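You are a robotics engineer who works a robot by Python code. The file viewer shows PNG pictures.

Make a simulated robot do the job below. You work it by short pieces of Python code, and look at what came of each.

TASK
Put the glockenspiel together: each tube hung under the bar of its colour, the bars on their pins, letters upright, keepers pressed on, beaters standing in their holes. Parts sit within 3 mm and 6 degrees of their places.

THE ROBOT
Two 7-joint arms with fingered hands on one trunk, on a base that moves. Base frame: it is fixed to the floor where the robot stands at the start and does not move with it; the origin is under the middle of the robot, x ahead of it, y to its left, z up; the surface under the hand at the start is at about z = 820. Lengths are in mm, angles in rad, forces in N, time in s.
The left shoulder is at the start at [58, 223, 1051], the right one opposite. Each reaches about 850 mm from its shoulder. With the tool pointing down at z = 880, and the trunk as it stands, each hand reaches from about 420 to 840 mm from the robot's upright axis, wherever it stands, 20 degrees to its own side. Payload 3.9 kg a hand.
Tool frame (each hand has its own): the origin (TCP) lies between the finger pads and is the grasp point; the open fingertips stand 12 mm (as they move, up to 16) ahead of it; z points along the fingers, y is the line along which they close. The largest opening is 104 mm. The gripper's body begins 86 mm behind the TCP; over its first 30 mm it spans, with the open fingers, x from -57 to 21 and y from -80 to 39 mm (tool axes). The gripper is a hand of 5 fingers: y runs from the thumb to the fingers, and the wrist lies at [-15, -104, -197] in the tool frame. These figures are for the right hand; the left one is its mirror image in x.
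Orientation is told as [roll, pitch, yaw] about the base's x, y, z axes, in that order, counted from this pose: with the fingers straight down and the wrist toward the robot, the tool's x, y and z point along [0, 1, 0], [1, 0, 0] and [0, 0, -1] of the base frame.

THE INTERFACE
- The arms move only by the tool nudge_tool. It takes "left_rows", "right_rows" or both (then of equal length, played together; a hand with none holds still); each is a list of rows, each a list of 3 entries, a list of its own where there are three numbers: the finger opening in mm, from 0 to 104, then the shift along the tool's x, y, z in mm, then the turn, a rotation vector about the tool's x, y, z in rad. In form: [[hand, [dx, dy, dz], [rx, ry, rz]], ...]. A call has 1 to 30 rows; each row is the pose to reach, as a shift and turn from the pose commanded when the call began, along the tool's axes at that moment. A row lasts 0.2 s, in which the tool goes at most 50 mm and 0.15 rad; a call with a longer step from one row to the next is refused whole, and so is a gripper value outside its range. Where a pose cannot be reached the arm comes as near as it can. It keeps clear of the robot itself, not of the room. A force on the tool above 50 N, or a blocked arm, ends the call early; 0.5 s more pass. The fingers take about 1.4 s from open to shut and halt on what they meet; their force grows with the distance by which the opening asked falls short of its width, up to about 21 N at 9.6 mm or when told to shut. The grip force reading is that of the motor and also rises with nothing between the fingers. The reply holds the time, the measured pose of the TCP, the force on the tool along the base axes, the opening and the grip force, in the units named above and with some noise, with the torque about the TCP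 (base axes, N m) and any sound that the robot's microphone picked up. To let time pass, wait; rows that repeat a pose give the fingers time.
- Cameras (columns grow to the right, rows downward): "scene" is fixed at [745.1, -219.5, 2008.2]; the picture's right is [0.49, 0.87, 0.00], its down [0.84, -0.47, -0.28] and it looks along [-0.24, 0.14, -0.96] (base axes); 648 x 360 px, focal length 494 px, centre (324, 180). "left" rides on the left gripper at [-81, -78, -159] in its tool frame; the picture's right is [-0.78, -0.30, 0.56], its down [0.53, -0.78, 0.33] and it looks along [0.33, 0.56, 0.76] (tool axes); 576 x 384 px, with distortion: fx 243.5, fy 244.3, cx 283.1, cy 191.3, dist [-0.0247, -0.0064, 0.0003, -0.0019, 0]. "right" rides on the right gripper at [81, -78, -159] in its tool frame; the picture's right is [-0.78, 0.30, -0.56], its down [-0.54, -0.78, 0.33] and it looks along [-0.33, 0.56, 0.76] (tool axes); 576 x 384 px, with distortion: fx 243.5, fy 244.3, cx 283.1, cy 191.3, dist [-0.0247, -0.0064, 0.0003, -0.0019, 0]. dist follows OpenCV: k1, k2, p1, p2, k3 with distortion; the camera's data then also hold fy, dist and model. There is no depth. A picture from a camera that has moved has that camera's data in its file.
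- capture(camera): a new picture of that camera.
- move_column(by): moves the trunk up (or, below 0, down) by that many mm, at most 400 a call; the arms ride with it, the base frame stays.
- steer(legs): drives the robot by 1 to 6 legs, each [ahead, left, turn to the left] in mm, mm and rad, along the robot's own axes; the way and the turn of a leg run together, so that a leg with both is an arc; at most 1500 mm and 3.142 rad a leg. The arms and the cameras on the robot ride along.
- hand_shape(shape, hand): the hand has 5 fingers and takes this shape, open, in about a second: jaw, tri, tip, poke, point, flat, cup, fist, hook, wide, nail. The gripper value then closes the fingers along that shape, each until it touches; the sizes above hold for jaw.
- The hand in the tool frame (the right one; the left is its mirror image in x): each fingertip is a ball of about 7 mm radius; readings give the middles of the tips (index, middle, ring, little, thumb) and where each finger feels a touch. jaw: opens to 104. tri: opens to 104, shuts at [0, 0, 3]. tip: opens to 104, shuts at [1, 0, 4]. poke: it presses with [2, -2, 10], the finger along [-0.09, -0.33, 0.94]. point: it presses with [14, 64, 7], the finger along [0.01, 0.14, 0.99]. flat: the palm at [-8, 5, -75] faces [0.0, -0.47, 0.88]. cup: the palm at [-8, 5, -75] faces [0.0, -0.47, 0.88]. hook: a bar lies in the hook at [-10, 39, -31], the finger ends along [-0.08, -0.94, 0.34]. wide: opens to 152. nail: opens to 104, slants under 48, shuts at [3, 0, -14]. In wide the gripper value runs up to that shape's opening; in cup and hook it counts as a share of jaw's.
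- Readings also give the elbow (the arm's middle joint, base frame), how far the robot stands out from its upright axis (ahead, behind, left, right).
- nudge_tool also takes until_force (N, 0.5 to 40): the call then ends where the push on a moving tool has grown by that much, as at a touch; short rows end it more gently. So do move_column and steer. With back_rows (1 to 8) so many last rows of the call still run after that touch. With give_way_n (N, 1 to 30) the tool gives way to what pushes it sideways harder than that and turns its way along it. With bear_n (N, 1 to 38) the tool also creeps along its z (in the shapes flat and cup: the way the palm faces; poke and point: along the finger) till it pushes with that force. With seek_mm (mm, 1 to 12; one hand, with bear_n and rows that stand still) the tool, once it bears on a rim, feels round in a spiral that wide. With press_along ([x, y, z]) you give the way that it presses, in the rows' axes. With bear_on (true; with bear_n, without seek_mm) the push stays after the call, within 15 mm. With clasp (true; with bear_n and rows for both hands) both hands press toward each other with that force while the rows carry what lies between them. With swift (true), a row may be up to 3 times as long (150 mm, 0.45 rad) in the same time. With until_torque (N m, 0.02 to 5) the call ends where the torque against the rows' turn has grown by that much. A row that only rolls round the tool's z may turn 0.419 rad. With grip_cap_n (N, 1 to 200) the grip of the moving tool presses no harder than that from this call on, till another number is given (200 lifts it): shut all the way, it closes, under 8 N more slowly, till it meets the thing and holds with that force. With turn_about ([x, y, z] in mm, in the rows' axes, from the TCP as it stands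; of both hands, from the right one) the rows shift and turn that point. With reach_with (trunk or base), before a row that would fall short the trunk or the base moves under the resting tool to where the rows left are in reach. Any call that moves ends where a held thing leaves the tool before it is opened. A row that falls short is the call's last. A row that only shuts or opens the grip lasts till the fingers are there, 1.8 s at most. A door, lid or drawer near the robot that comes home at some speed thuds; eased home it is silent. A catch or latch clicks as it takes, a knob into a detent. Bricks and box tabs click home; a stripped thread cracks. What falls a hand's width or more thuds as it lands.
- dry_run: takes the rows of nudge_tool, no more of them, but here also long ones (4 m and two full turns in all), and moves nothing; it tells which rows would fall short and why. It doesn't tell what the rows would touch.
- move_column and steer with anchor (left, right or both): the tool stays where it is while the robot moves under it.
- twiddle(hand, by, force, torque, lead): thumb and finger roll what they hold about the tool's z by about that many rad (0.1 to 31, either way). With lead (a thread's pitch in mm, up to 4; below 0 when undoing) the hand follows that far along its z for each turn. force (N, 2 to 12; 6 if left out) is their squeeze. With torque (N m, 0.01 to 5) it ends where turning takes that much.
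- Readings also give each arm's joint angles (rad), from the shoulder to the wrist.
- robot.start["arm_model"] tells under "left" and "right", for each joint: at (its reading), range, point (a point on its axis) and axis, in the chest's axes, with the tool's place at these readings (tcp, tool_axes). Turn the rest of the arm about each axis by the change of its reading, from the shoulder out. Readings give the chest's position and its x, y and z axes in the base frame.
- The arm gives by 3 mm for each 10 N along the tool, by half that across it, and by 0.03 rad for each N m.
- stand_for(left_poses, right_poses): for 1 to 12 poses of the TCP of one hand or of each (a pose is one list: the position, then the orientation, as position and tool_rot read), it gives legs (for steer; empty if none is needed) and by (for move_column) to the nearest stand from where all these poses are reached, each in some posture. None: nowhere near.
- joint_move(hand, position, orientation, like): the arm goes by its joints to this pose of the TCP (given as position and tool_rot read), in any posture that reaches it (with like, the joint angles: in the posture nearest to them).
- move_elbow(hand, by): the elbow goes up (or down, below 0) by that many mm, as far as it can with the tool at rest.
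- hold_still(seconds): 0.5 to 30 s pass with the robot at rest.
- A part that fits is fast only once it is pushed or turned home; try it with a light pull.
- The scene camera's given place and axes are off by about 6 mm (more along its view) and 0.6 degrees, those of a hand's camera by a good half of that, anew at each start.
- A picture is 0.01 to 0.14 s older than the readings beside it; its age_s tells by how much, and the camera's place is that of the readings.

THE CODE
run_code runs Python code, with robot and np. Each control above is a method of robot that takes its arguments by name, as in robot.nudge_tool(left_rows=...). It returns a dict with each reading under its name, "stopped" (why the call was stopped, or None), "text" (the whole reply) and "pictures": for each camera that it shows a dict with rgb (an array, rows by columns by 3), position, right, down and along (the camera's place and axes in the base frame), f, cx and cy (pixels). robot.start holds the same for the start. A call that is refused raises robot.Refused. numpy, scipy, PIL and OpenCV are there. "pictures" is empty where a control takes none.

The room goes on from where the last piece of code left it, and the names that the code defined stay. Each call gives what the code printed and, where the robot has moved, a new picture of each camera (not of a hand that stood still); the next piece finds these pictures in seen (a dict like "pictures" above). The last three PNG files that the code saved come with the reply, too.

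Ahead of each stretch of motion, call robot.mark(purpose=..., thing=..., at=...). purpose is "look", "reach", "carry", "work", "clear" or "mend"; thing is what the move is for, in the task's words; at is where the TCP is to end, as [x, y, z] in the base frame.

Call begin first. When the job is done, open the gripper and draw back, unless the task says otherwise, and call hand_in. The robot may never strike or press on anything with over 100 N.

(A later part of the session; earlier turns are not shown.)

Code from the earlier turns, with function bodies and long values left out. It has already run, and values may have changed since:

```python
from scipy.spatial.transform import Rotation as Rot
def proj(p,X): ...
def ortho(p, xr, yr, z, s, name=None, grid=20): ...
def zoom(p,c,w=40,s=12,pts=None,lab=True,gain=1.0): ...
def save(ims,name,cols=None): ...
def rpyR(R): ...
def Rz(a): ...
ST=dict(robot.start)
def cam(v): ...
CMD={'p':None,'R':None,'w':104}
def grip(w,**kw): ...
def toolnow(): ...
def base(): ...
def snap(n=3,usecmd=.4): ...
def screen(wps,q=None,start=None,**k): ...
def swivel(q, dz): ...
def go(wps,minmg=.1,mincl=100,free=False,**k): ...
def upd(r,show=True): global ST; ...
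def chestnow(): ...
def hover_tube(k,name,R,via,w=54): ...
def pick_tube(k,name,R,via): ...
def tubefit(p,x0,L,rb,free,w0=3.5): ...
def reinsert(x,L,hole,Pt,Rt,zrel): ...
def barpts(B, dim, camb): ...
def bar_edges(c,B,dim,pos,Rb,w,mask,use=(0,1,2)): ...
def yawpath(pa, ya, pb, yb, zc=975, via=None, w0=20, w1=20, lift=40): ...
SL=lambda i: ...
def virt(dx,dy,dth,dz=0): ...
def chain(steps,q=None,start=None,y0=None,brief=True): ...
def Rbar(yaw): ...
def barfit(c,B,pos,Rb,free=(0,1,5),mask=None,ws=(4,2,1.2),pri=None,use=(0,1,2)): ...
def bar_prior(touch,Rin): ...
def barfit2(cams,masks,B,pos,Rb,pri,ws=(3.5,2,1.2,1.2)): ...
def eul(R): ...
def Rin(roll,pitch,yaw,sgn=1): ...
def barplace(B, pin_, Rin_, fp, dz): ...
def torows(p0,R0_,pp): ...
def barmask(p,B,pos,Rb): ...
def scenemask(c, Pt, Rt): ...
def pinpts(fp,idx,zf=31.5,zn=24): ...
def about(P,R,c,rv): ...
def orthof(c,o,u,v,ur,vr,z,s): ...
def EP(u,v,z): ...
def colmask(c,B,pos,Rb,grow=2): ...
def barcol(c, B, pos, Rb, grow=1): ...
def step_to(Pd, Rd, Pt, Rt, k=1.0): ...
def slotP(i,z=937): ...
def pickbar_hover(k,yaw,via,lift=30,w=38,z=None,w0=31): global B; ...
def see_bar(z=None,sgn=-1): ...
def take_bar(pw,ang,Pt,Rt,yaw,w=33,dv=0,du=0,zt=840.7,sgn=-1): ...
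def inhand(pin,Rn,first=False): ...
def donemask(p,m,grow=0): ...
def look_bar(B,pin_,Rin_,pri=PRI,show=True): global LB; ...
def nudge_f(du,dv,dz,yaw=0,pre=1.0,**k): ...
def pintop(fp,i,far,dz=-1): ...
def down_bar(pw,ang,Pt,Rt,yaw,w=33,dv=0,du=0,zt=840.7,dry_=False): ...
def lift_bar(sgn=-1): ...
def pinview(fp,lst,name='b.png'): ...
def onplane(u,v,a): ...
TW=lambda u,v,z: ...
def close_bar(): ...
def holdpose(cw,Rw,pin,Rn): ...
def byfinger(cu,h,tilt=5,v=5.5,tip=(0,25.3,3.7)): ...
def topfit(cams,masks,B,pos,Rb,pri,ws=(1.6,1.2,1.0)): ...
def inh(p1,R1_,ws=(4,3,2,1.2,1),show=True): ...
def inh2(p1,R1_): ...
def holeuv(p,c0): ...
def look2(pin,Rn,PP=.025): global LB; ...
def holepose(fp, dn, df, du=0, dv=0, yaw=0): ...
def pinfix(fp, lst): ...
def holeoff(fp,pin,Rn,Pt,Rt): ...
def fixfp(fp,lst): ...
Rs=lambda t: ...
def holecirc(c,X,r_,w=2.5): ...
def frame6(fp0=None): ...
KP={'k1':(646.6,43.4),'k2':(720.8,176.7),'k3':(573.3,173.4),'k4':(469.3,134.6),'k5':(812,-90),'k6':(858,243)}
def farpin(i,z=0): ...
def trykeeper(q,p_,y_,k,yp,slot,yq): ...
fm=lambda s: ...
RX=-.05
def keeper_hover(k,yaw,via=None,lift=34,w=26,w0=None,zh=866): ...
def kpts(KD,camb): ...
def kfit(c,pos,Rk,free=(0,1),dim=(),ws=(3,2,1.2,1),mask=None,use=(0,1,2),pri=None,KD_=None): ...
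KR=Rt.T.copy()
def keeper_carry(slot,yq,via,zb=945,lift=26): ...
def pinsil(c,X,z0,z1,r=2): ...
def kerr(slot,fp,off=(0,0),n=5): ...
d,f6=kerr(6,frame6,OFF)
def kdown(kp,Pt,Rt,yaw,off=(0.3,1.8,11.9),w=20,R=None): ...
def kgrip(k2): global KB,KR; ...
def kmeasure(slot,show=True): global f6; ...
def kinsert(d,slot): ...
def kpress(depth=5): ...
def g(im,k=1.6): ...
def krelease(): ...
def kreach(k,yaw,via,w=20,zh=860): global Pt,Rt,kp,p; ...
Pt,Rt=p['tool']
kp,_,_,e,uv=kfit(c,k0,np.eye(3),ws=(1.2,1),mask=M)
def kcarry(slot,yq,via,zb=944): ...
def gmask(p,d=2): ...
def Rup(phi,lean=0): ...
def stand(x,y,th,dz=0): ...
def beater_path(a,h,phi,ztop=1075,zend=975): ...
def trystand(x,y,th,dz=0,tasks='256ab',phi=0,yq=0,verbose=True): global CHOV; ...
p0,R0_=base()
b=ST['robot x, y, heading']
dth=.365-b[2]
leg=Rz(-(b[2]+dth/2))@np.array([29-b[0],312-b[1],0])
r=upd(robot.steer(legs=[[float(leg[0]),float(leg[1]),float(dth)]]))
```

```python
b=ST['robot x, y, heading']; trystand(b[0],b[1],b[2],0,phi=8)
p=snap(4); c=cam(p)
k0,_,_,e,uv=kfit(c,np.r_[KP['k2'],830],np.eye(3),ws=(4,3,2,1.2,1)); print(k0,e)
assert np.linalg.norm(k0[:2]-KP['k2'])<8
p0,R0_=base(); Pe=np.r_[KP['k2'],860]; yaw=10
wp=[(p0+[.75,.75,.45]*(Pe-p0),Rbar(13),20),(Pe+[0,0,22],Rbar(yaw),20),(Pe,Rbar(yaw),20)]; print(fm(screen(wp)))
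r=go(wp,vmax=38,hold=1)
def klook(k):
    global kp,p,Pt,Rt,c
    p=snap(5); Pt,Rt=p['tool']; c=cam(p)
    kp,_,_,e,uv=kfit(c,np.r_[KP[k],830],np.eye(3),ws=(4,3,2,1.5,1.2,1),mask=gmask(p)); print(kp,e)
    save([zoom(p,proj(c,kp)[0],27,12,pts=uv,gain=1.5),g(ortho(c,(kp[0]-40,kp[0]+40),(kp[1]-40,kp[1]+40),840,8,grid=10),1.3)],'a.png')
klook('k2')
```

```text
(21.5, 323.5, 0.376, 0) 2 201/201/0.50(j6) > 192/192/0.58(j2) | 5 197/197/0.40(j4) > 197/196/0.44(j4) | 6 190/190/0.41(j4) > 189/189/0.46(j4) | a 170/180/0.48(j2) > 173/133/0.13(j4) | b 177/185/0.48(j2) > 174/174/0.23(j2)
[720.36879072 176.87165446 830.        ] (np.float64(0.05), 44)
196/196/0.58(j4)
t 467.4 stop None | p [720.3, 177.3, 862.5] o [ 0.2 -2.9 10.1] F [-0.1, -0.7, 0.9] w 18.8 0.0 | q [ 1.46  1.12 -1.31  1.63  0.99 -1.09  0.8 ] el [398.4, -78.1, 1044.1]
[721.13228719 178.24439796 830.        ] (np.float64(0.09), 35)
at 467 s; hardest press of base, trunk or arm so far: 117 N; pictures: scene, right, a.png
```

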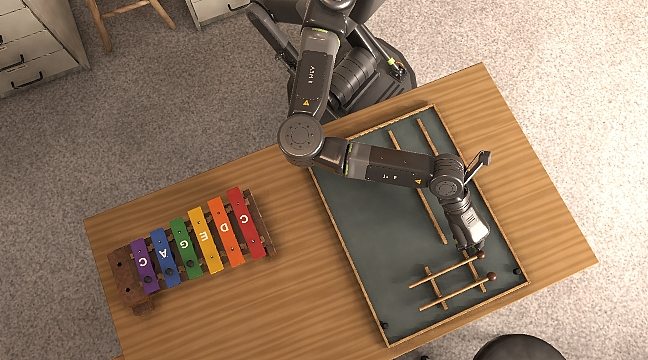

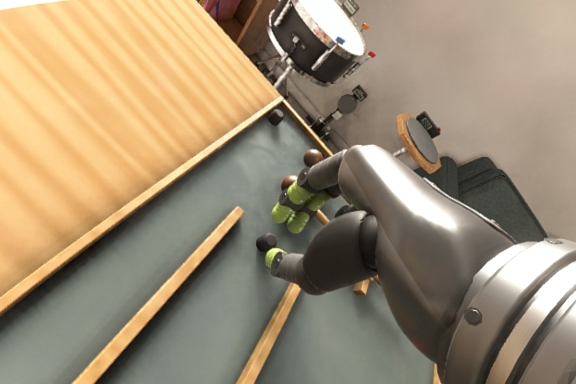

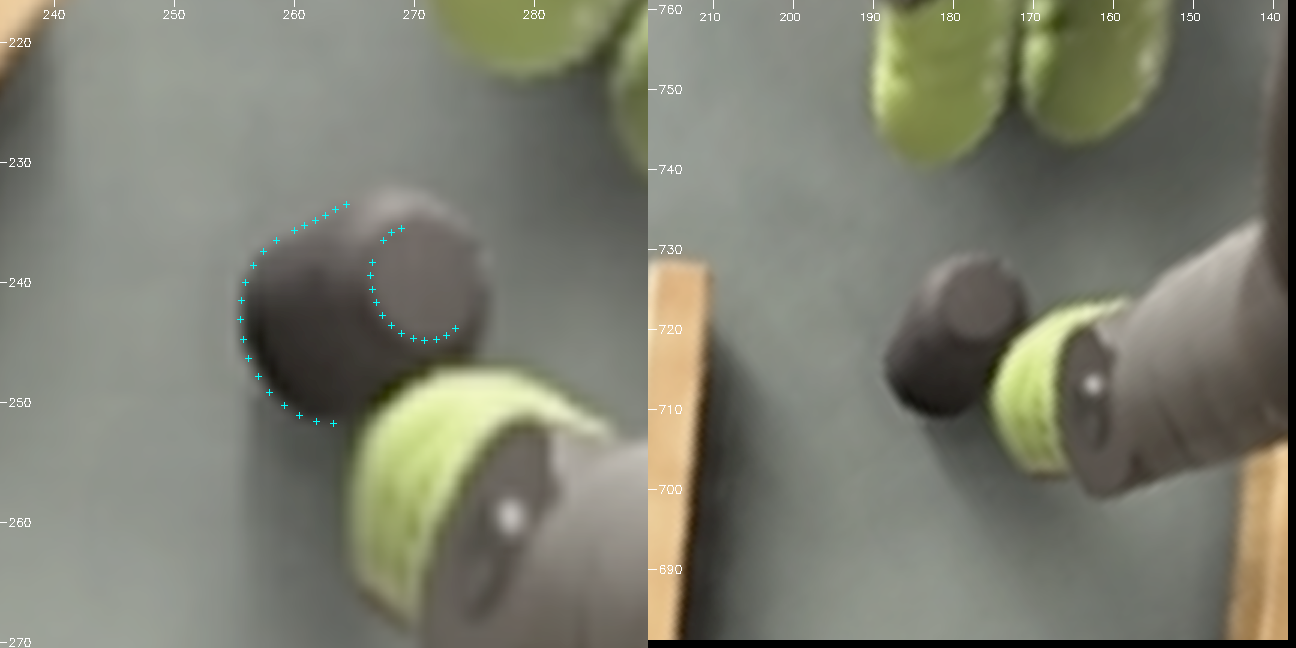

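```python
k6,_,_,e,uv=kfit(c,np.r_[KP['k6'],830],np.eye(3),ws=(3,2,1.5,1.2,1)); print('k6',k6,e); P_K2=p
save([zoom(p,proj(c,k6)[0],27,12,pts=uv,gain=1.5),g(ortho(c,(k6[0]-40,k6[0]+40),(k6[1]-40,k6[1]+40),840,8,grid=10),1.3)],'b.png')
rel,k2,p=kdown(kp,Pt,Rt,10,off=(0.4,1.0,11.9),w=19)
if abs(rel[0]-.3)<2.4 and abs(rel[1]-1.)<2.2 and 10.5<rel[2]<13.2: r=kgrip(k2)
```

```text
k6 [856.57718318 242.55667879 830.        ] (np.float64(0.15), 42)
t 468.8 stop None | p [720.5, 176.7, 842.0] o [-0.2 -2.6 10.1] F [-0.6, -0.2, 3.4] w 18.3 0.0 | q [ 1.43  1.11 -1.32  1.61  0.96 -1.06  0.81] el [397.8, -72.4, 1035.8]
keeper in tool [ 1.48  0.26 11.58] (np.float64(0.15), 30) [None, None, None, None, [3.7, -21.3, 11.4]] [720.34822693 178.34266499 830.        ]
t 470.1 stop None | p [720.4, 176.4, 841.5] o [-0.1 -2.5 10.1] F [-0.5, -1.1, 1.3] w 4.6 7.4 | q [ 1.43  1.11 -1.32  1.61  0.96 -1.06  0.81] el [397.8, -72.4, 1035.8]
   tips [[8.4, 10.6, 4.2], [-9.1, 8.6, 5.1], [-25.6, -8.2, -60.2], [-35.6, -8.3, -65.1], [-0.4, -10.0, 2.1]]
[[5.9, 7.6, 3.2], [-5.7, 4.3, 4.5], None, None, [1.0, -5.8, 5.2]]
KB [ 1.06  1.3  11.4 ] (np.float64(0.19), 11)
  tilt [-1.1  3.1  0. ] [ 1.04  1.21 11.39] (np.float64(0.18), 17)
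at 470 s; hardest press of base, trunk or arm so far: 117 N; pictures: scene, right, b.png, a.png
```

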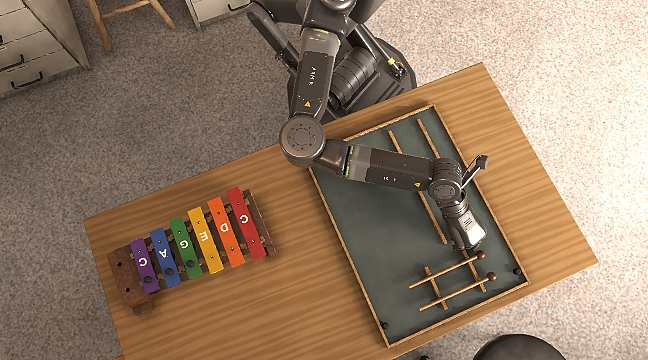

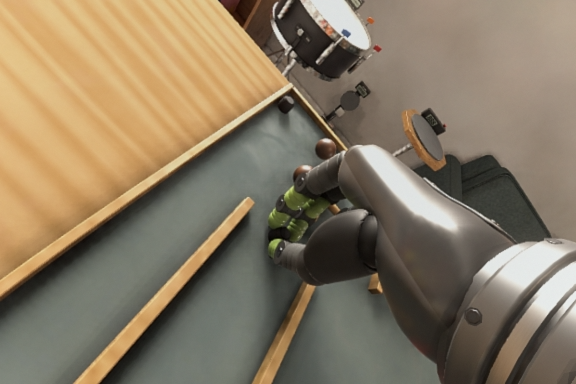

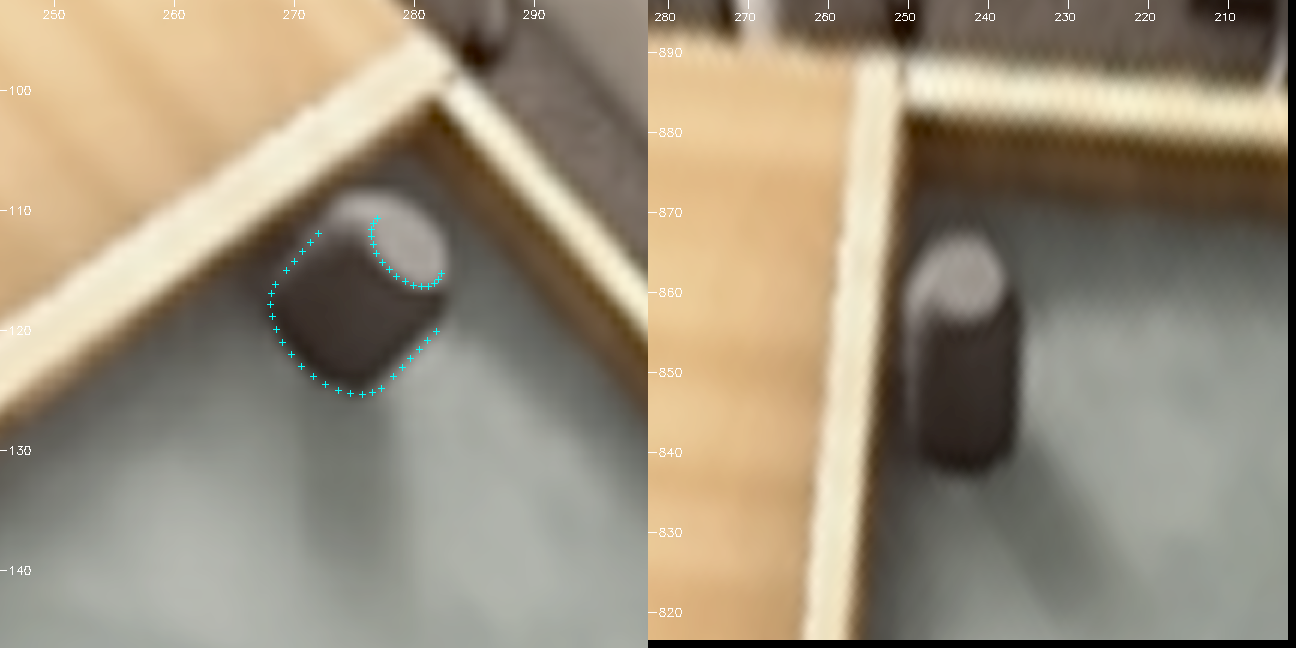

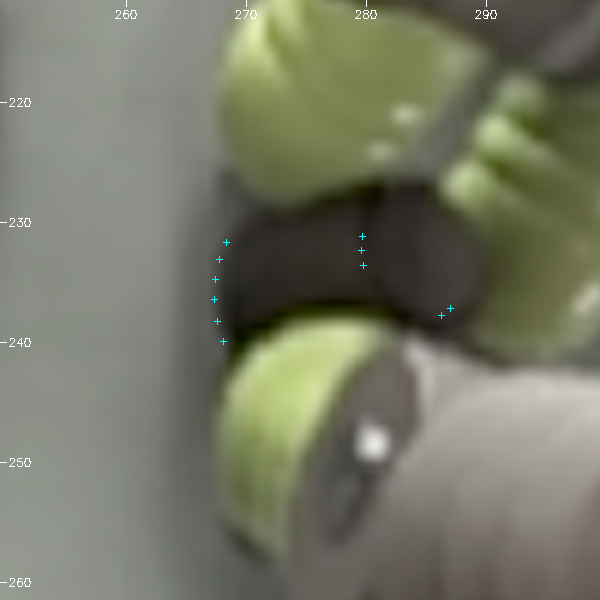

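```python
KB=np.array([.9,1.0,11.4]); FP=np.array([465.65,-261.8,905.4,np.radians(-5.17)])
r=kcarry(3,10,[620,-90,978]); d=kmeasure(3)
```

```text
190/190/0.59(j2)
t 474.5 stop None | p [498.1, -361.4, 954.5] o [-0.1 -3.2 10.1] F [-0.5, 0.4, -0.1] w 3.1 6.5 | q [ 1.71  1.94 -1.28  0.9   1.9  -1.33 -0.86] el [171.7, -193.9, 1081.0]
[[6.0, 7.7, 3.8], [-6.3, 5.7, 3.7], None, None, [0.0, -5.8, 2.7]]
pin offsets [[-0.1, 1.75], [-0.09, 1.44], [-0.09, 0.85], [-0.49, 1.1]]
pin offsets [[-0.1, 1.75], [-0.09, 1.44], [-0.09, 0.85], [-0.49, 1.1]]
pin offsets [[0.06, 0.5], [0.14, 0.13], [0.1, -0.44], [-0.29, -0.18]]
in hand [ 0.65  1.25 11.41] (np.float64(0.04), 9)
frame [ 465.25 -260.5 ] keeper base - pin top [ 0.61 -2.8   4.78]
at 475 s; hardest press of base, trunk or arm so far: 117 N; pictures: scene, right, a.png
```

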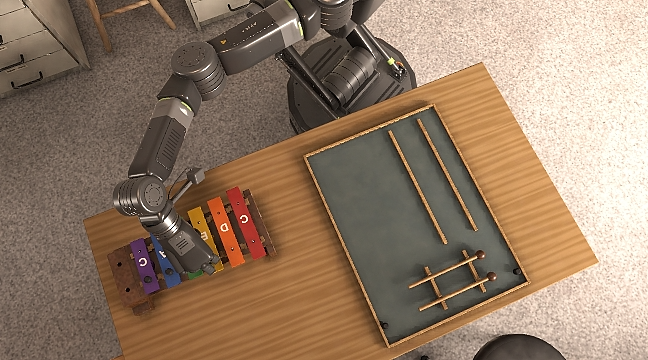

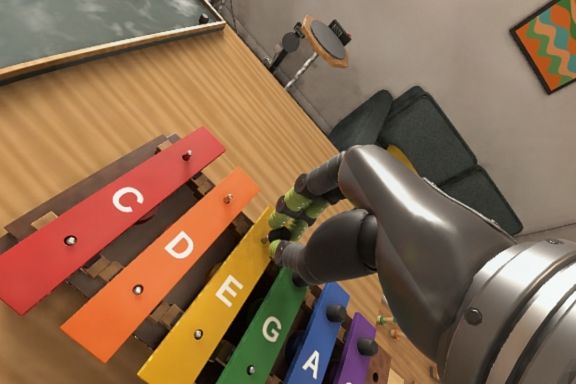

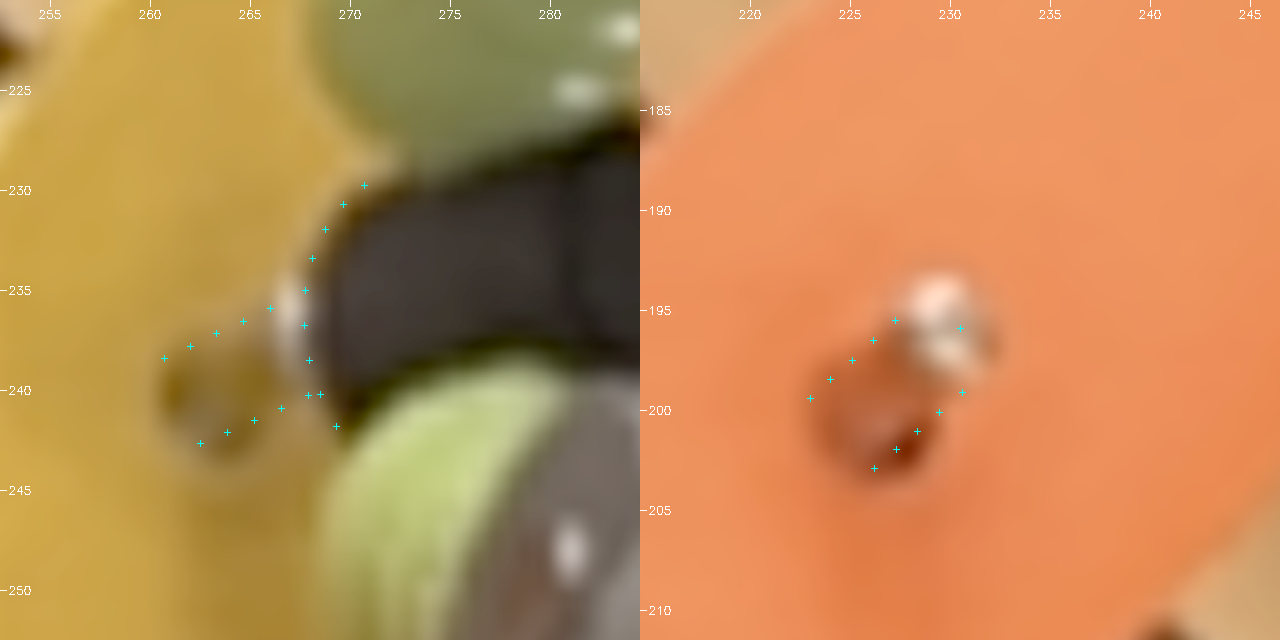

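```python
KB=np.array([.7,1.15,11.4]); FP[:2]=[465.4,-261.0]
r=nudge_f(-.6,2.5,-2,pre=2); d=kmeasure(3)
if np.hypot(d[0],d[1])<1.25 and d[2]>1:
    r,dd=kinsert(d,3)
    if dd[2]<-8 and not r.get('heard'): r=kpress()
```

```text
t 475.3 stop None | p [497.7, -357.1, 951.9] o [-0.1 -3.2 10. ] F [0.3, 0.2, -0.3] w 3.1 7.2 | q [ 1.72  1.95 -1.29  0.94  1.91 -1.32 -0.84] el [163.8, -196.4, 1080.1]
pin offsets [[0.44, -0.08], [0.49, -0.01], [0.62, -0.23], [0.21, -0.62]]
pin offsets [[0.44, -0.08], [0.49, -0.01], [0.62, -0.23], [0.21, -0.62]]
pin offsets [[0.0, 0.15], [0.05, 0.23], [0.18, 0.0], [-0.23, -0.38]]
in hand [ 0.7   1.19 11.4 ] (np.float64(0.05), 9)
frame [ 465.45 -261.16] keeper base - pin top [-0.29  0.69  2.  ]
t 476.8 stop stopped in row 5 (right hand): the force on the tool changed by as much as was asked; the commanded pose now lies on the row's line, as far along as the tool got | p [498.7, -358.0, 945.8] o [-0.1 -3.2 10.1] F [-0.1, 0.3, -0.6] w 5.2 6.9 | q [ 1.72  1.95 -1.31  0.94  1.92 -1.31 -0.85] el [163.8, -193.5, 1078.9]
None [[6.2, 6.2, 2.4], [-5.6, 5.4, 3.7], None, None, [1.2, -4.8, 3.3]]
now [ 0.47  0.08 -3.24]
at 477 s; hardest press of base, trunk or arm so far: 117 N; pictures: scene, right, a.png
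```

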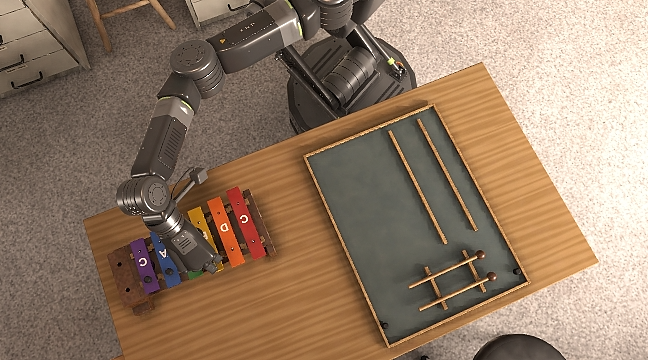

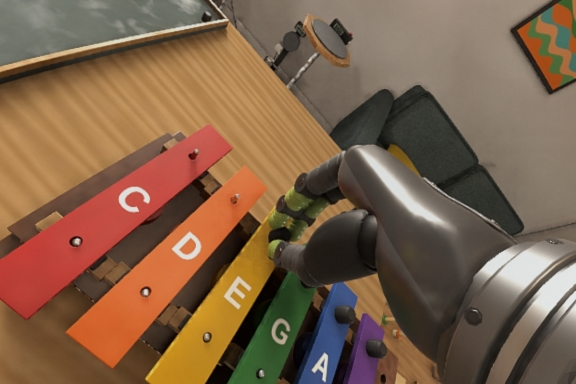

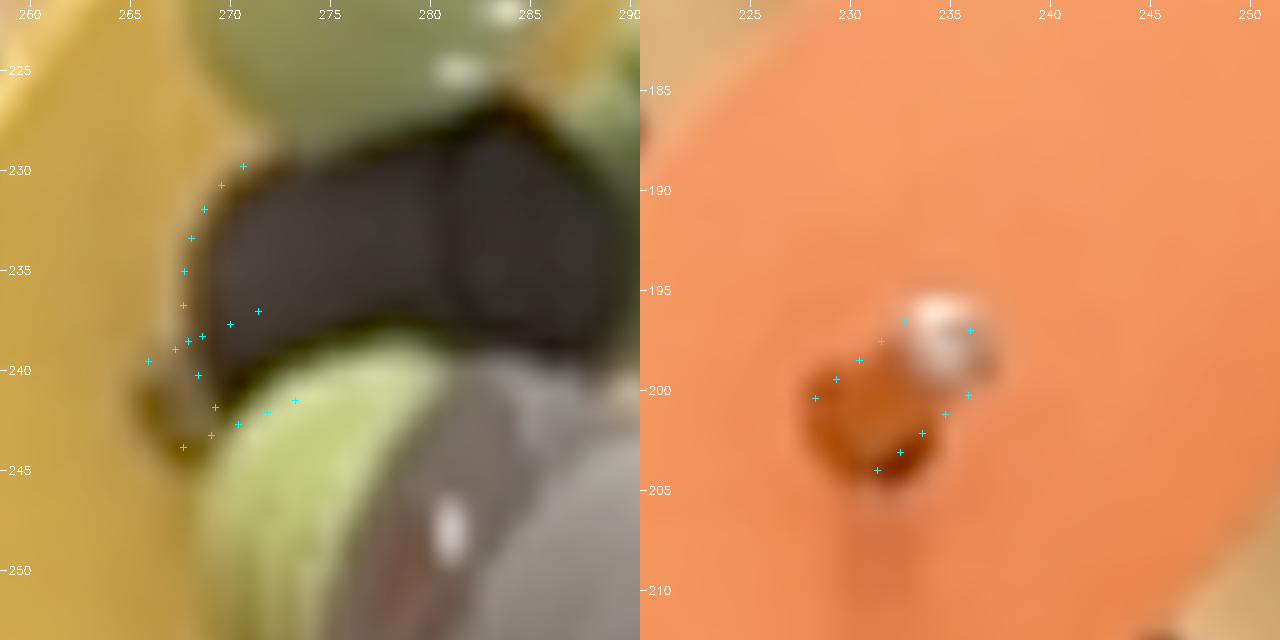

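```python
r=nudge_f(0,0,-8.5,pre=8.5,until_force=4.0); print(r.get('heard'),r.get('right_touch'))
P,R=toolnow(); dd=((P+R@KB)-pintop(f6,3,1,1.5))@Rz(f6[3]); print('now',dd.round(2))
if dd[2]<-8.5 and not r.get('heard'): r=kpress()
p=snap(4); c=cam(p); save(zoom(p,[278,238],30,10,gain=1.4),'a.png')
```

```text
t 477.9 stop None | p [497.6, -358.4, 939.1] o [-0.1 -3.2 10.1] F [-0.1, -0.1, 3.0] w 5.1 6.9 | q [ 1.74  1.96 -1.35  0.95  1.93 -1.29 -0.86] el [162.5, -195.5, 1076.2]
None [[5.5, 7.2, 2.8], [-6.4, 5.0, 3.5], None, None, [0.6, -6.1, 5.5]]
now [ -0.35   0.39 -10.79]
t 479.5 stop stopped in row 5 (right hand): the force on the tool changed by as much as was asked; the commanded pose now lies on the row's line, as far along as the tool got | p [497.8, -358.4, 938.9] o [-0.1 -3.  10. ] F [-0.6, -0.4, 1.7] w 5.6 12.2 | q [ 1.74  1.96 -1.35  0.94  1.93 -1.29 -0.86] el [163.8, -193.8, 1080.5]
None [[5.9, 6.6, 2.9], [-5.2, 5.7, 2.6], None, None, [0.1, -6.4, 4.3]]
at 479 s; hardest press of base, trunk or arm so far: 117 N; pictures: scene, right, a.png
```

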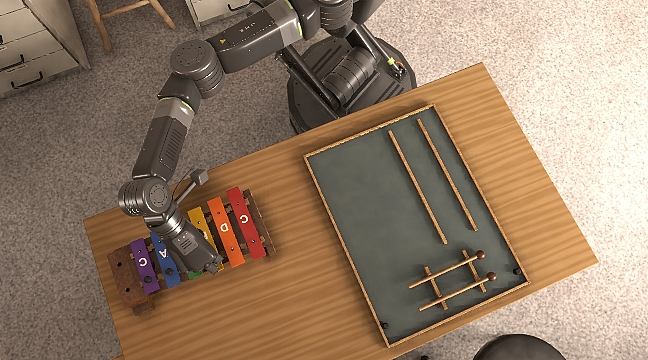

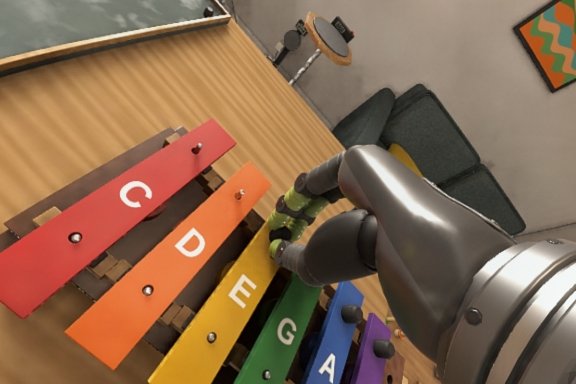

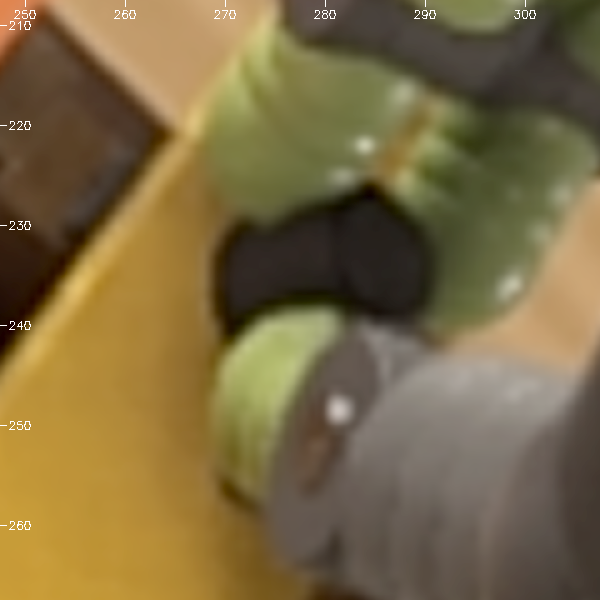

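```python
print(r['text'][:600])
robot.mark(purpose='work',thing='keeper',at=(base()[0]+[0,0,3]).round().tolist())
p0,R0_=base(); print(p0)
r=go([(p0+[0,0,3.5],R0_,0)],vmax=1.5,hold=2); print(r.get('right_touch'),r['right_fingertips'],[ (k,r[k]) for k in r if 'mean' in k])
p2=snap(4); save([zoom(p,[278,238],25,12,gain=1.4),zoom(p2,[278,238],25,12,gain=1.4)],'a.png')
```

```text
clock: 479.5
left_position: [462.3, 767.7, 1140.9]
left_tool_rot: [0.003, 0.008, 0.374]
left_force: [-0.3, -0.2, -0.3]
left_moment: [0.01, 0.0, -0.01]
left_grip_width: 103.6
left_grip_force: 0.0
left_shape: jaw
left_fingertips: [[-5.5, 57.3, 3.1], [11.0, 58.9, 4.3], [27.1, 59.8, 0.0], [43.4, 56.7, -19.2], [-0.3, -58.2, 2.3]]
left_joint angles: [1.7, 0.531, -0.581, 1.447, 0.876, -2.018, 0.468]
left_elbow: [193.7, 801.8, 1092.6]
right_position: [497.8, -358.4, 938.9]
right_tool_rot: [-0.002, -0.052, 0.175]
right_force: [-0.6, -0.4, 1.7]
right_moment: [-0.01, 0.01, -0.01]
right_grip_width: 5.6
ri
[ 497.10848739 -358.57500273  938.82670676]
t 480.8 stop None | p [497.6, -358.4, 941.0] o [-0.1 -3.1  9.9] F [-0.7, -0.8, 0.5] w 5.3 12.3 | q [ 1.73  1.96 -1.34  0.95  1.92 -1.29 -0.85] el [163.8, -193.8, 1080.5]
[[5.8, 5.9, 3.4], [-5.1, 5.4, 4.0], None, None, [0.1, -5.0, 3.0]] [[9.1, 10.3, 4.3], [-7.7, 9.2, 2.7], [-24.8, -5.7, -64.7], [-36.8, -6.2, -70.9], [-0.8, -10.2, 3.3]] [('left_mean force', [0.36, 0.26, 0.03]), ('right_mean force', [-0.35, -0.88, -0.85])]
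at 481 s; hardest press of base, trunk or arm so far: 117 N; pictures: scene, a.png
```

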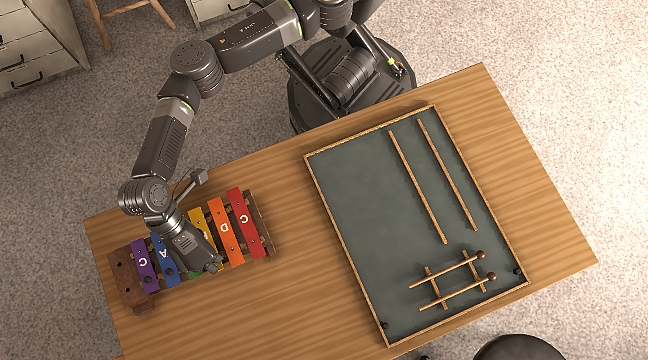

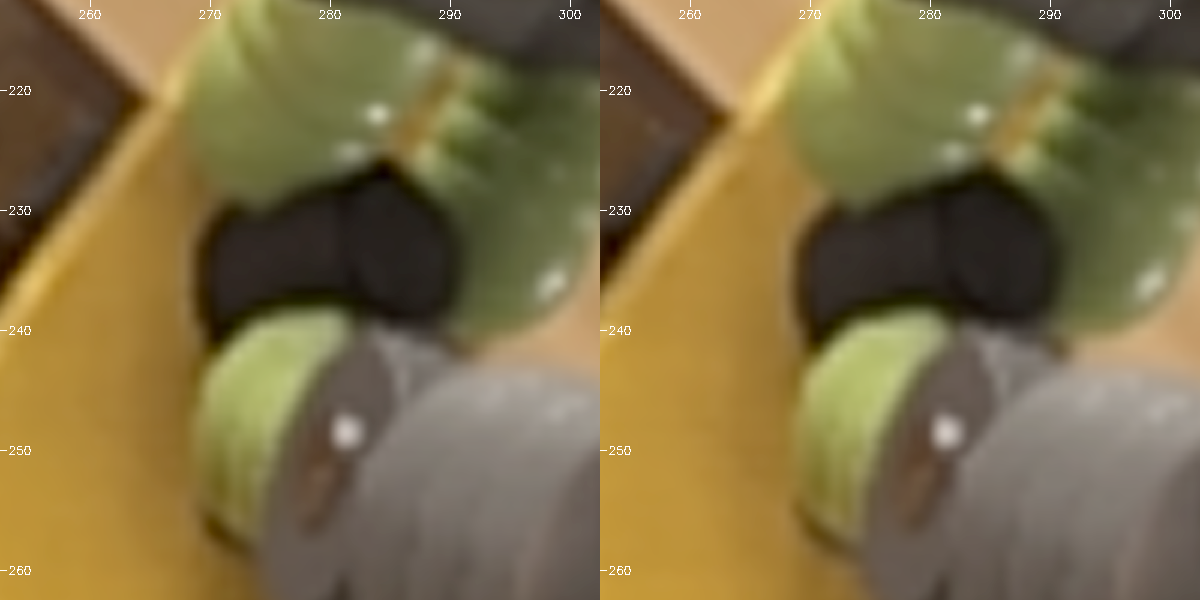

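```python
robot.mark(purpose='mend',thing='keeper',at=(base()[0]-[0,0,2]).round().tolist())
r=grip(14,grip_cap_n=7); print(r.get('right_touch'),r.get('heard'))
p1=snap(3)
r=grip(0,grip_cap_n=12); print(r.get('right_touch'),r.get('heard'))
p2=snap(3); save([zoom(p1,[278,238],25,12,gain=1.4),zoom(p2,[278,238],25,12,gain=1.4)],'a.png')
p0,R0_=base(); r=go([(p0+[0,0,-5.5],R0_,0)],vmax=1.7,until_force=9.0,hold=1); print(r.get('heard'),r.get('right_touch'))
```

```text
t 482.3 stop None | p [497.9, -358.1, 941.2] o [-0.1 -3.1 10. ] F [-1.3, -0.2, -0.1] w 12.8 0.1 | q [ 1.73  1.96 -1.34  0.95  1.92 -1.29 -0.85] el [163.8, -193.8, 1080.5]
   tips [[8.1, 14.2, 4.9], [-9.5, 14.3, 4.5], [-24.8, -7.3, -56.3], [-37.0, -8.3, -63.7], [0.6, -15.7, 2.8]]
None None
t 483.4 stop None | p [497.6, -358.2, 941.0] o [-0.1 -3.1 10. ] F [-0.3, -1.1, -0.2] w 6.6 12.1 | q [ 1.73  1.96 -1.34  0.95  1.92 -1.29 -0.85] el [163.8, -193.8, 1080.5]
   tips [[9.4, 10.3, 3.1], [-10.4, 9.6, 2.7], [-25.0, -6.8, -60.4], [-36.3, -7.9, -65.9], [-0.4, -9.4, 3.0]]
[[5.9, 7.2, 2.6], [-6.1, 5.5, 4.3], None, None, [0.8, -5.2, 3.3]] None
t 484.8 stop None | p [497.3, -357.5, 940.3] o [-0.2 -3.4 10.1] F [-1.1, -1.9, 7.3] w 6.5 11.8 | q [ 1.74  1.96 -1.35  0.95  1.93 -1.28 -0.86] el [162.9, -195.1, 1075.4]
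    heard : snap
snap [[5.2, 6.6, 4.2], [-6.2, 6.0, 4.1], None, None, [0.3, -4.9, 2.6]]
at 485 s; hardest press of base, trunk or arm so far: 117 N; pictures: scene, a.png
```

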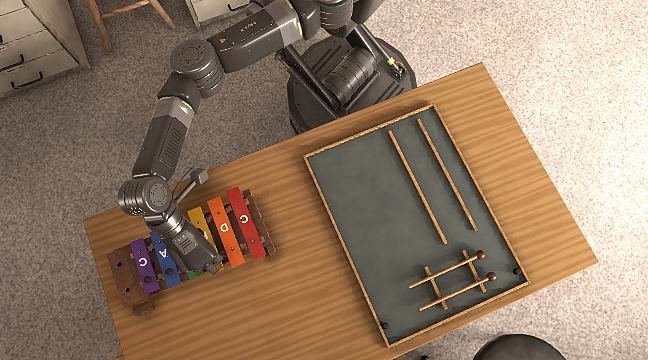

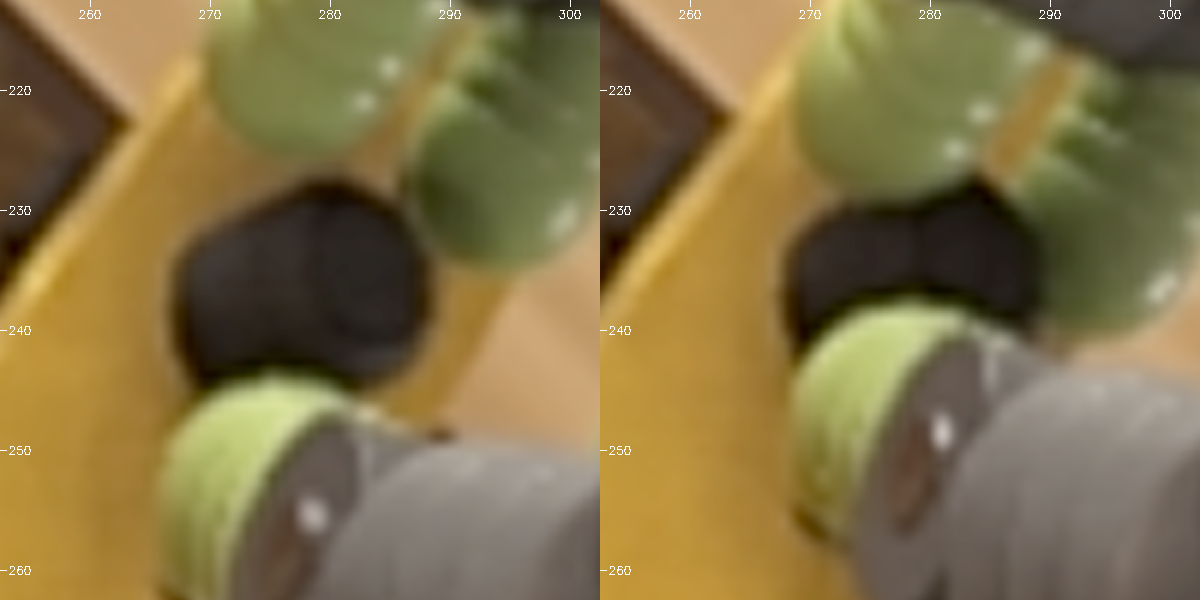

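```python
r=krelease(); assert not r.get('right_touch')
def khover(k,yaw,via,off,w=17,zh=862):
    p0,R0_=base(); y0=np.degrees(rpyR(R0_)[2]); Rq=Rbar(yaw); Pe=np.r_[KP[k],830]-Rq@np.array(off); Pe[2]=zh
    wp=yawpath(p0,y0,Pe+[0,0,24],yaw,via=via,w0=20,w1=w,lift=32); wp=[(p0+[0,0,12],R0_,20)]+[(a,R@Rot.from_euler('x',RX).as_matrix(),w_) for a,R,w_ in wp]+[(Pe+[0,0,4],Rq,w),(Pe,Rq,w)]
    print(fm(screen(wp))); robot.mark(purpose='reach',thing='keeper',at=[round(Pe[0]),round(Pe[1]),842])
    return go(wp,vmax=42,hold=1)
r=khover('k5',15,[660,-215,975],(-3.6,0.2,12.6)); klook('k5'); print(r['right_fingertips'])
```

```text
t 485.9 stop None | p [498.0, -357.9, 942.3] o [-0.1 -3.  10.1] F [0.0, 0.2, -0.4] w 19.5 0.0 | q [ 1.74  1.96 -1.34  0.95  1.92 -1.29 -0.85] el [163.6, -193.0, 1077.9]
None
196/193/0.48(j4)
t 489.3 stop None | p [814.4, -87.9, 861.2] o [ 0.1 -2.6 14.9] F [-0.5, -0.6, -1.2] w 17.0 0.1 | q [ 1.52  1.05 -1.17  0.52  1.65 -0.99 -0.54] el [410.9, -57.4, 1049.2]
[811.06243537 -92.06685524 830.        ] (np.float64(0.31), 25)
[[8.8, 15.5, 3.9], [-8.7, 15.5, 4.5], [-25.6, -7.0, -55.8], [-36.2, -9.2, -61.7], [-0.6, -17.3, 3.5]]
at 489 s; hardest press of base, trunk or arm so far: 117 N; pictures: scene, right, a.png
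```

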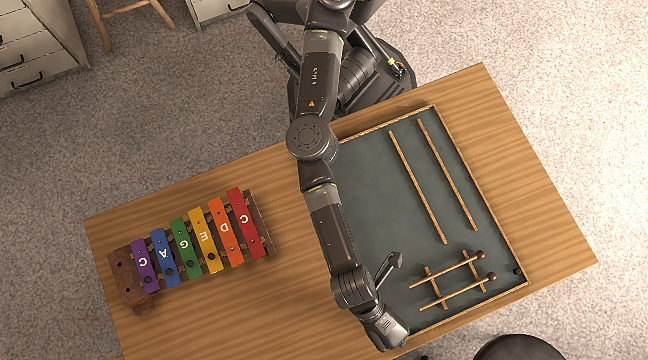

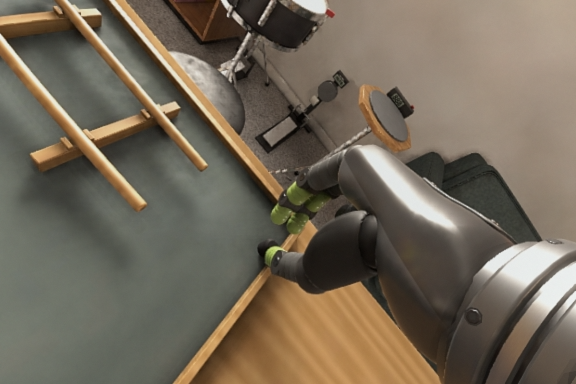

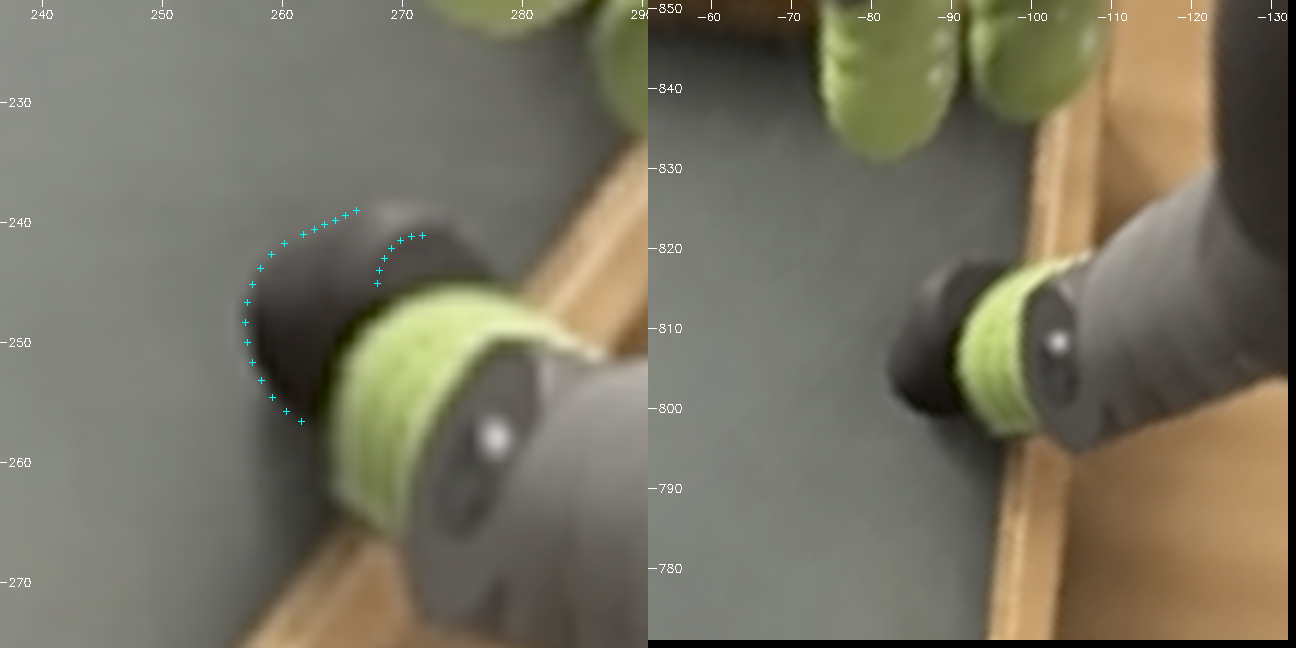

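```python
P_K5=snap(10)
kp=np.array([811.2,-92.1,830])
rel,k2,p=kdown(kp,Pt,Rt,11,off=(-4.3,-0.4,12.7),w=16)
c=cam(p); print(ST['right_fingertips']); save([zoom(p,[280,236],27,12,gain=1.5)],'a.png')
```

```text
t 490.5 stop None | p [809.8, -88.6, 841.2] o [-0.2 -2.9 11.2] F [-0.8, -0.6, 1.0] w 16.1 0.1 | q [ 1.45  1.11 -1.19  0.65  1.62 -0.91 -0.38] el [398.5, -73.2, 1037.2]
keeper in tool [-3.78  0.68 11.85] (np.float64(0.13), 24) [None, None, None, None, [4.2, -19.5, 12.0]] [811.4830301  -91.84454473 830.        ]
[[8.8, 15.5, 3.9], [-8.7, 15.5, 4.5], [-25.6, -7.0, -55.8], [-36.2, -9.2, -61.7], [-0.3, -16.6, 3.0]]
at 490 s; hardest press of base, trunk or arm so far: 117 N; pictures: scene, right, a.png
```

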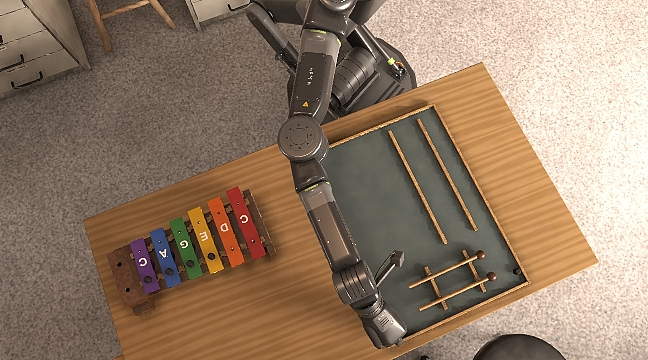

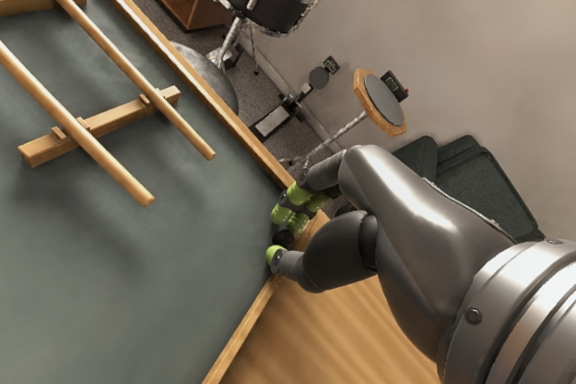

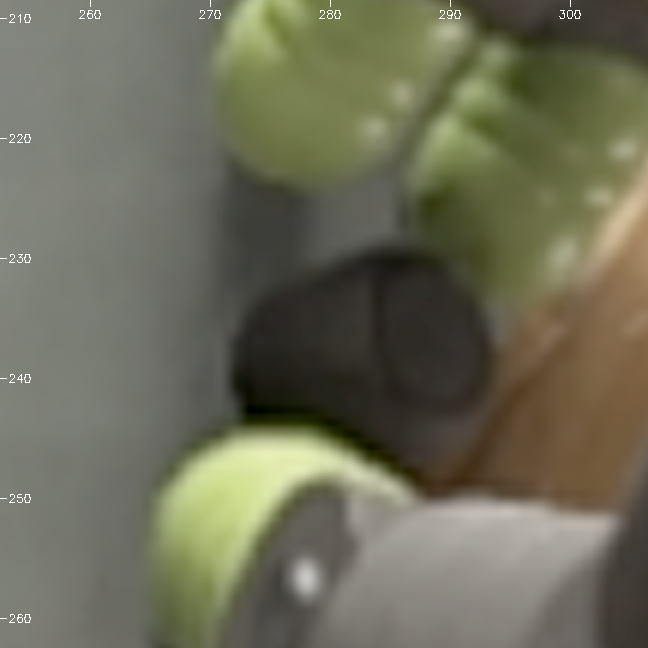

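```python
p0,R0_=base(); p1=p0+[0,0,1.6]
r=upd(robot.nudge_tool(right_rows=torows(p0,R0_,[(p1,R0_,16)]))); CMD['p'],CMD['R']=p1,R0_; print(r.get('right_touch'))
p=snap(3); Pt,Rt=p['tool']; c=cam(p); k2,_,_,e,uv=kfit(c,k2,np.eye(3),mask=gmask(p),ws=(2,1.5,1)); rel=(k2-Pt)@Rt; print(rel,e)
if rel[0]>-4.6 and abs(rel[1])<2.5: r=kgrip(k2)
```

```text
t 491.0 stop None | p [810.0, -88.1, 842.6] o [-0.2 -2.9 11.2] F [0.5, -0.2, 0.2] w 16.1 0.0 | q [ 1.45  1.11 -1.19  0.66  1.61 -0.91 -0.37] el [398.0, -73.7, 1042.9]
None
[-4.82779866  1.1981451  13.33854138] (np.float64(0.11), 25)
at 491 s; hardest press of base, trunk or arm so far: 117 N; pictures: scene
```

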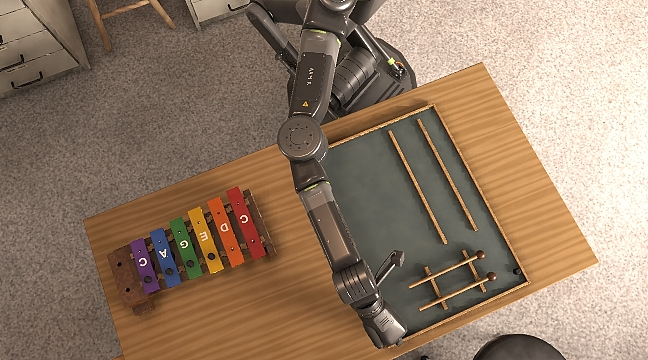

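```python
r=nudge_f(0,-1.4,-.4,pre=.4); print(r.get('right_touch'))
p=snap(3); Pt,Rt=p['tool']; c=cam(p); k2,_,_,e,uv=kfit(c,k2,np.eye(3),mask=gmask(p),ws=(2,1.5,1)); rel=(k2-Pt)@Rt; print(rel,e)
if rel[0]>-4.5 and abs(rel[1])<2.8: r=kgrip(k2)
```

```text
t 491.5 stop None | p [809.2, -88.1, 843.3] o [-0.2 -2.9 11.2] F [0.6, -0.7, 0.3] w 16.1 0.0 | q [ 1.45  1.12 -1.19  0.67  1.61 -0.91 -0.37] el [398.6, -77.8, 1038.9]
None
[-4.27387554  1.36750223 13.2540093 ] (np.float64(0.07), 23)
t 492.4 stop None | p [810.1, -88.4, 841.3] o [-0.2 -2.9 11.2] F [0.6, 0.0, -0.6] w 8.2 5.8 | q [ 1.45  1.11 -1.19  0.66  1.61 -0.91 -0.37] el [397.9, -73.2, 1041.8]
   tips [[9.3, 4.2, 3.3], [-7.4, 11.9, 3.9], [-25.6, -7.0, -55.8], [-36.2, -9.2, -61.7], [0.1, -14.3, 3.6]]
[None, [-6.2, 6.9, 4.0], None, None, [-3.5, -8.6, 3.4]]
KB [-0.39  3.09 13.07] (np.float64(0.21), 4)
  tilt [-41.6   7.6   0. ] [-9.17  0.17 12.94] (np.float64(0.25), 13)
at 492 s; hardest press of base, trunk or arm so far: 117 N; pictures: scene, right, a.png
```

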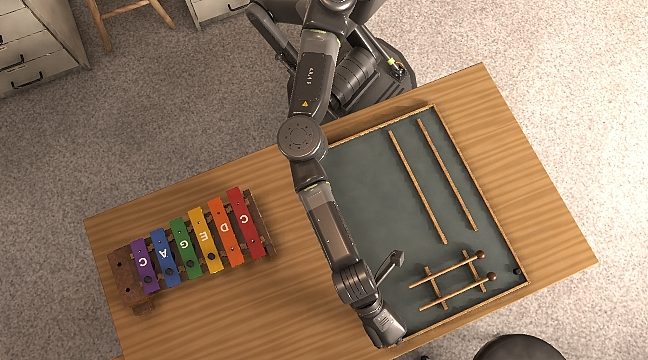

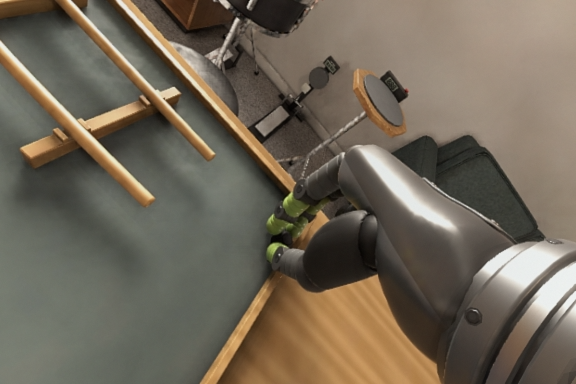

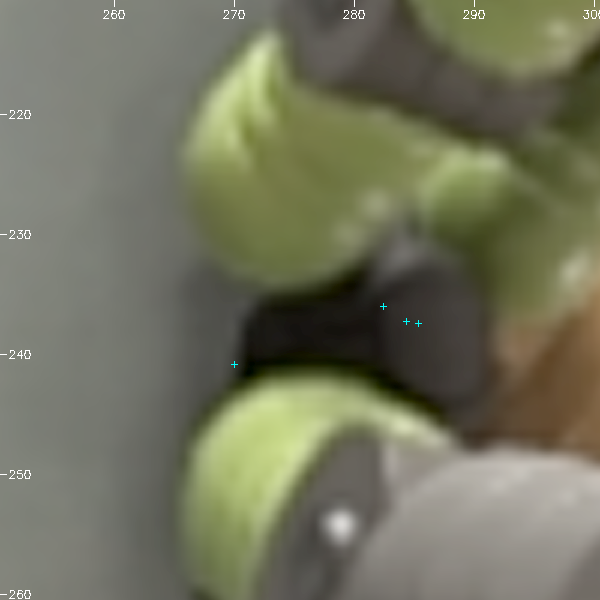

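```python
pa=snap(8); p0,R0_=base()
robot.mark(purpose='carry',thing='keeper',at=farpin(2,957).round().tolist())
r=go([(p0+[0,1,6],R0_,0),(p0+[-4,3,16],R0_,0)],vmax=8,hold=1); print(r.get('right_touch'),r['right_fingertips'])
pb=snap(8)
def kfit2(p,k0,name=None,free=(0,1),ws=(1.5,1.2,1)):
    Pt,Rt=p['tool']; c=cam(p); kw,Rk,_,e,uv=kfit(c,Pt+Rt@np.array(k0),Rt@KR,free=free,mask=gmask(p,1),ws=ws); print(((kw-Pt)@Rt).round(2),e,np.degrees(Rot.from_matrix(Rk).as_rotvec()).round(1)); return (kw-Pt)@Rt,uv
ka,ua=kfit2(pa,(-4,-.9,13.1)); kb,ub=kfit2(pb,(-4,-.9,13.1))
save([zoom(pa,[281,239],18,18,gain=1.7,pts=ua),zoom(pb,[281,239],18,18,gain=1.7,pts=ub)],'a.png')
```

```text
t 493.9 stop None | p [805.9, -85.4, 857.6] o [-0.2 -2.9 11.2] F [-0.3, 0.0, -0.3] w 5.2 7.1 | q [ 1.47  1.14 -1.19  0.72  1.58 -0.94 -0.33] el [397.1, -79.0, 1045.8]
[[3.1, 1.1, 4.7], [-7.1, 6.7, 3.8], None, None, [-2.2, -6.1, 3.7]] [[8.2, 4.1, 2.7], [-9.0, 11.6, 4.1], [-25.4, -6.0, -65.1], [-36.7, -5.9, -70.6], [0.8, -10.9, 2.8]]
[-3.64 -0.48 13.12] (np.float64(0.24), 20) [0. 0. 0.]
[-4.11  0.36 13.16] (np.float64(0.27), 12) [-0.  0.  0.]
at 494 s; hardest press of base, trunk or arm so far: 117 N; pictures: scene, right, a.png
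```

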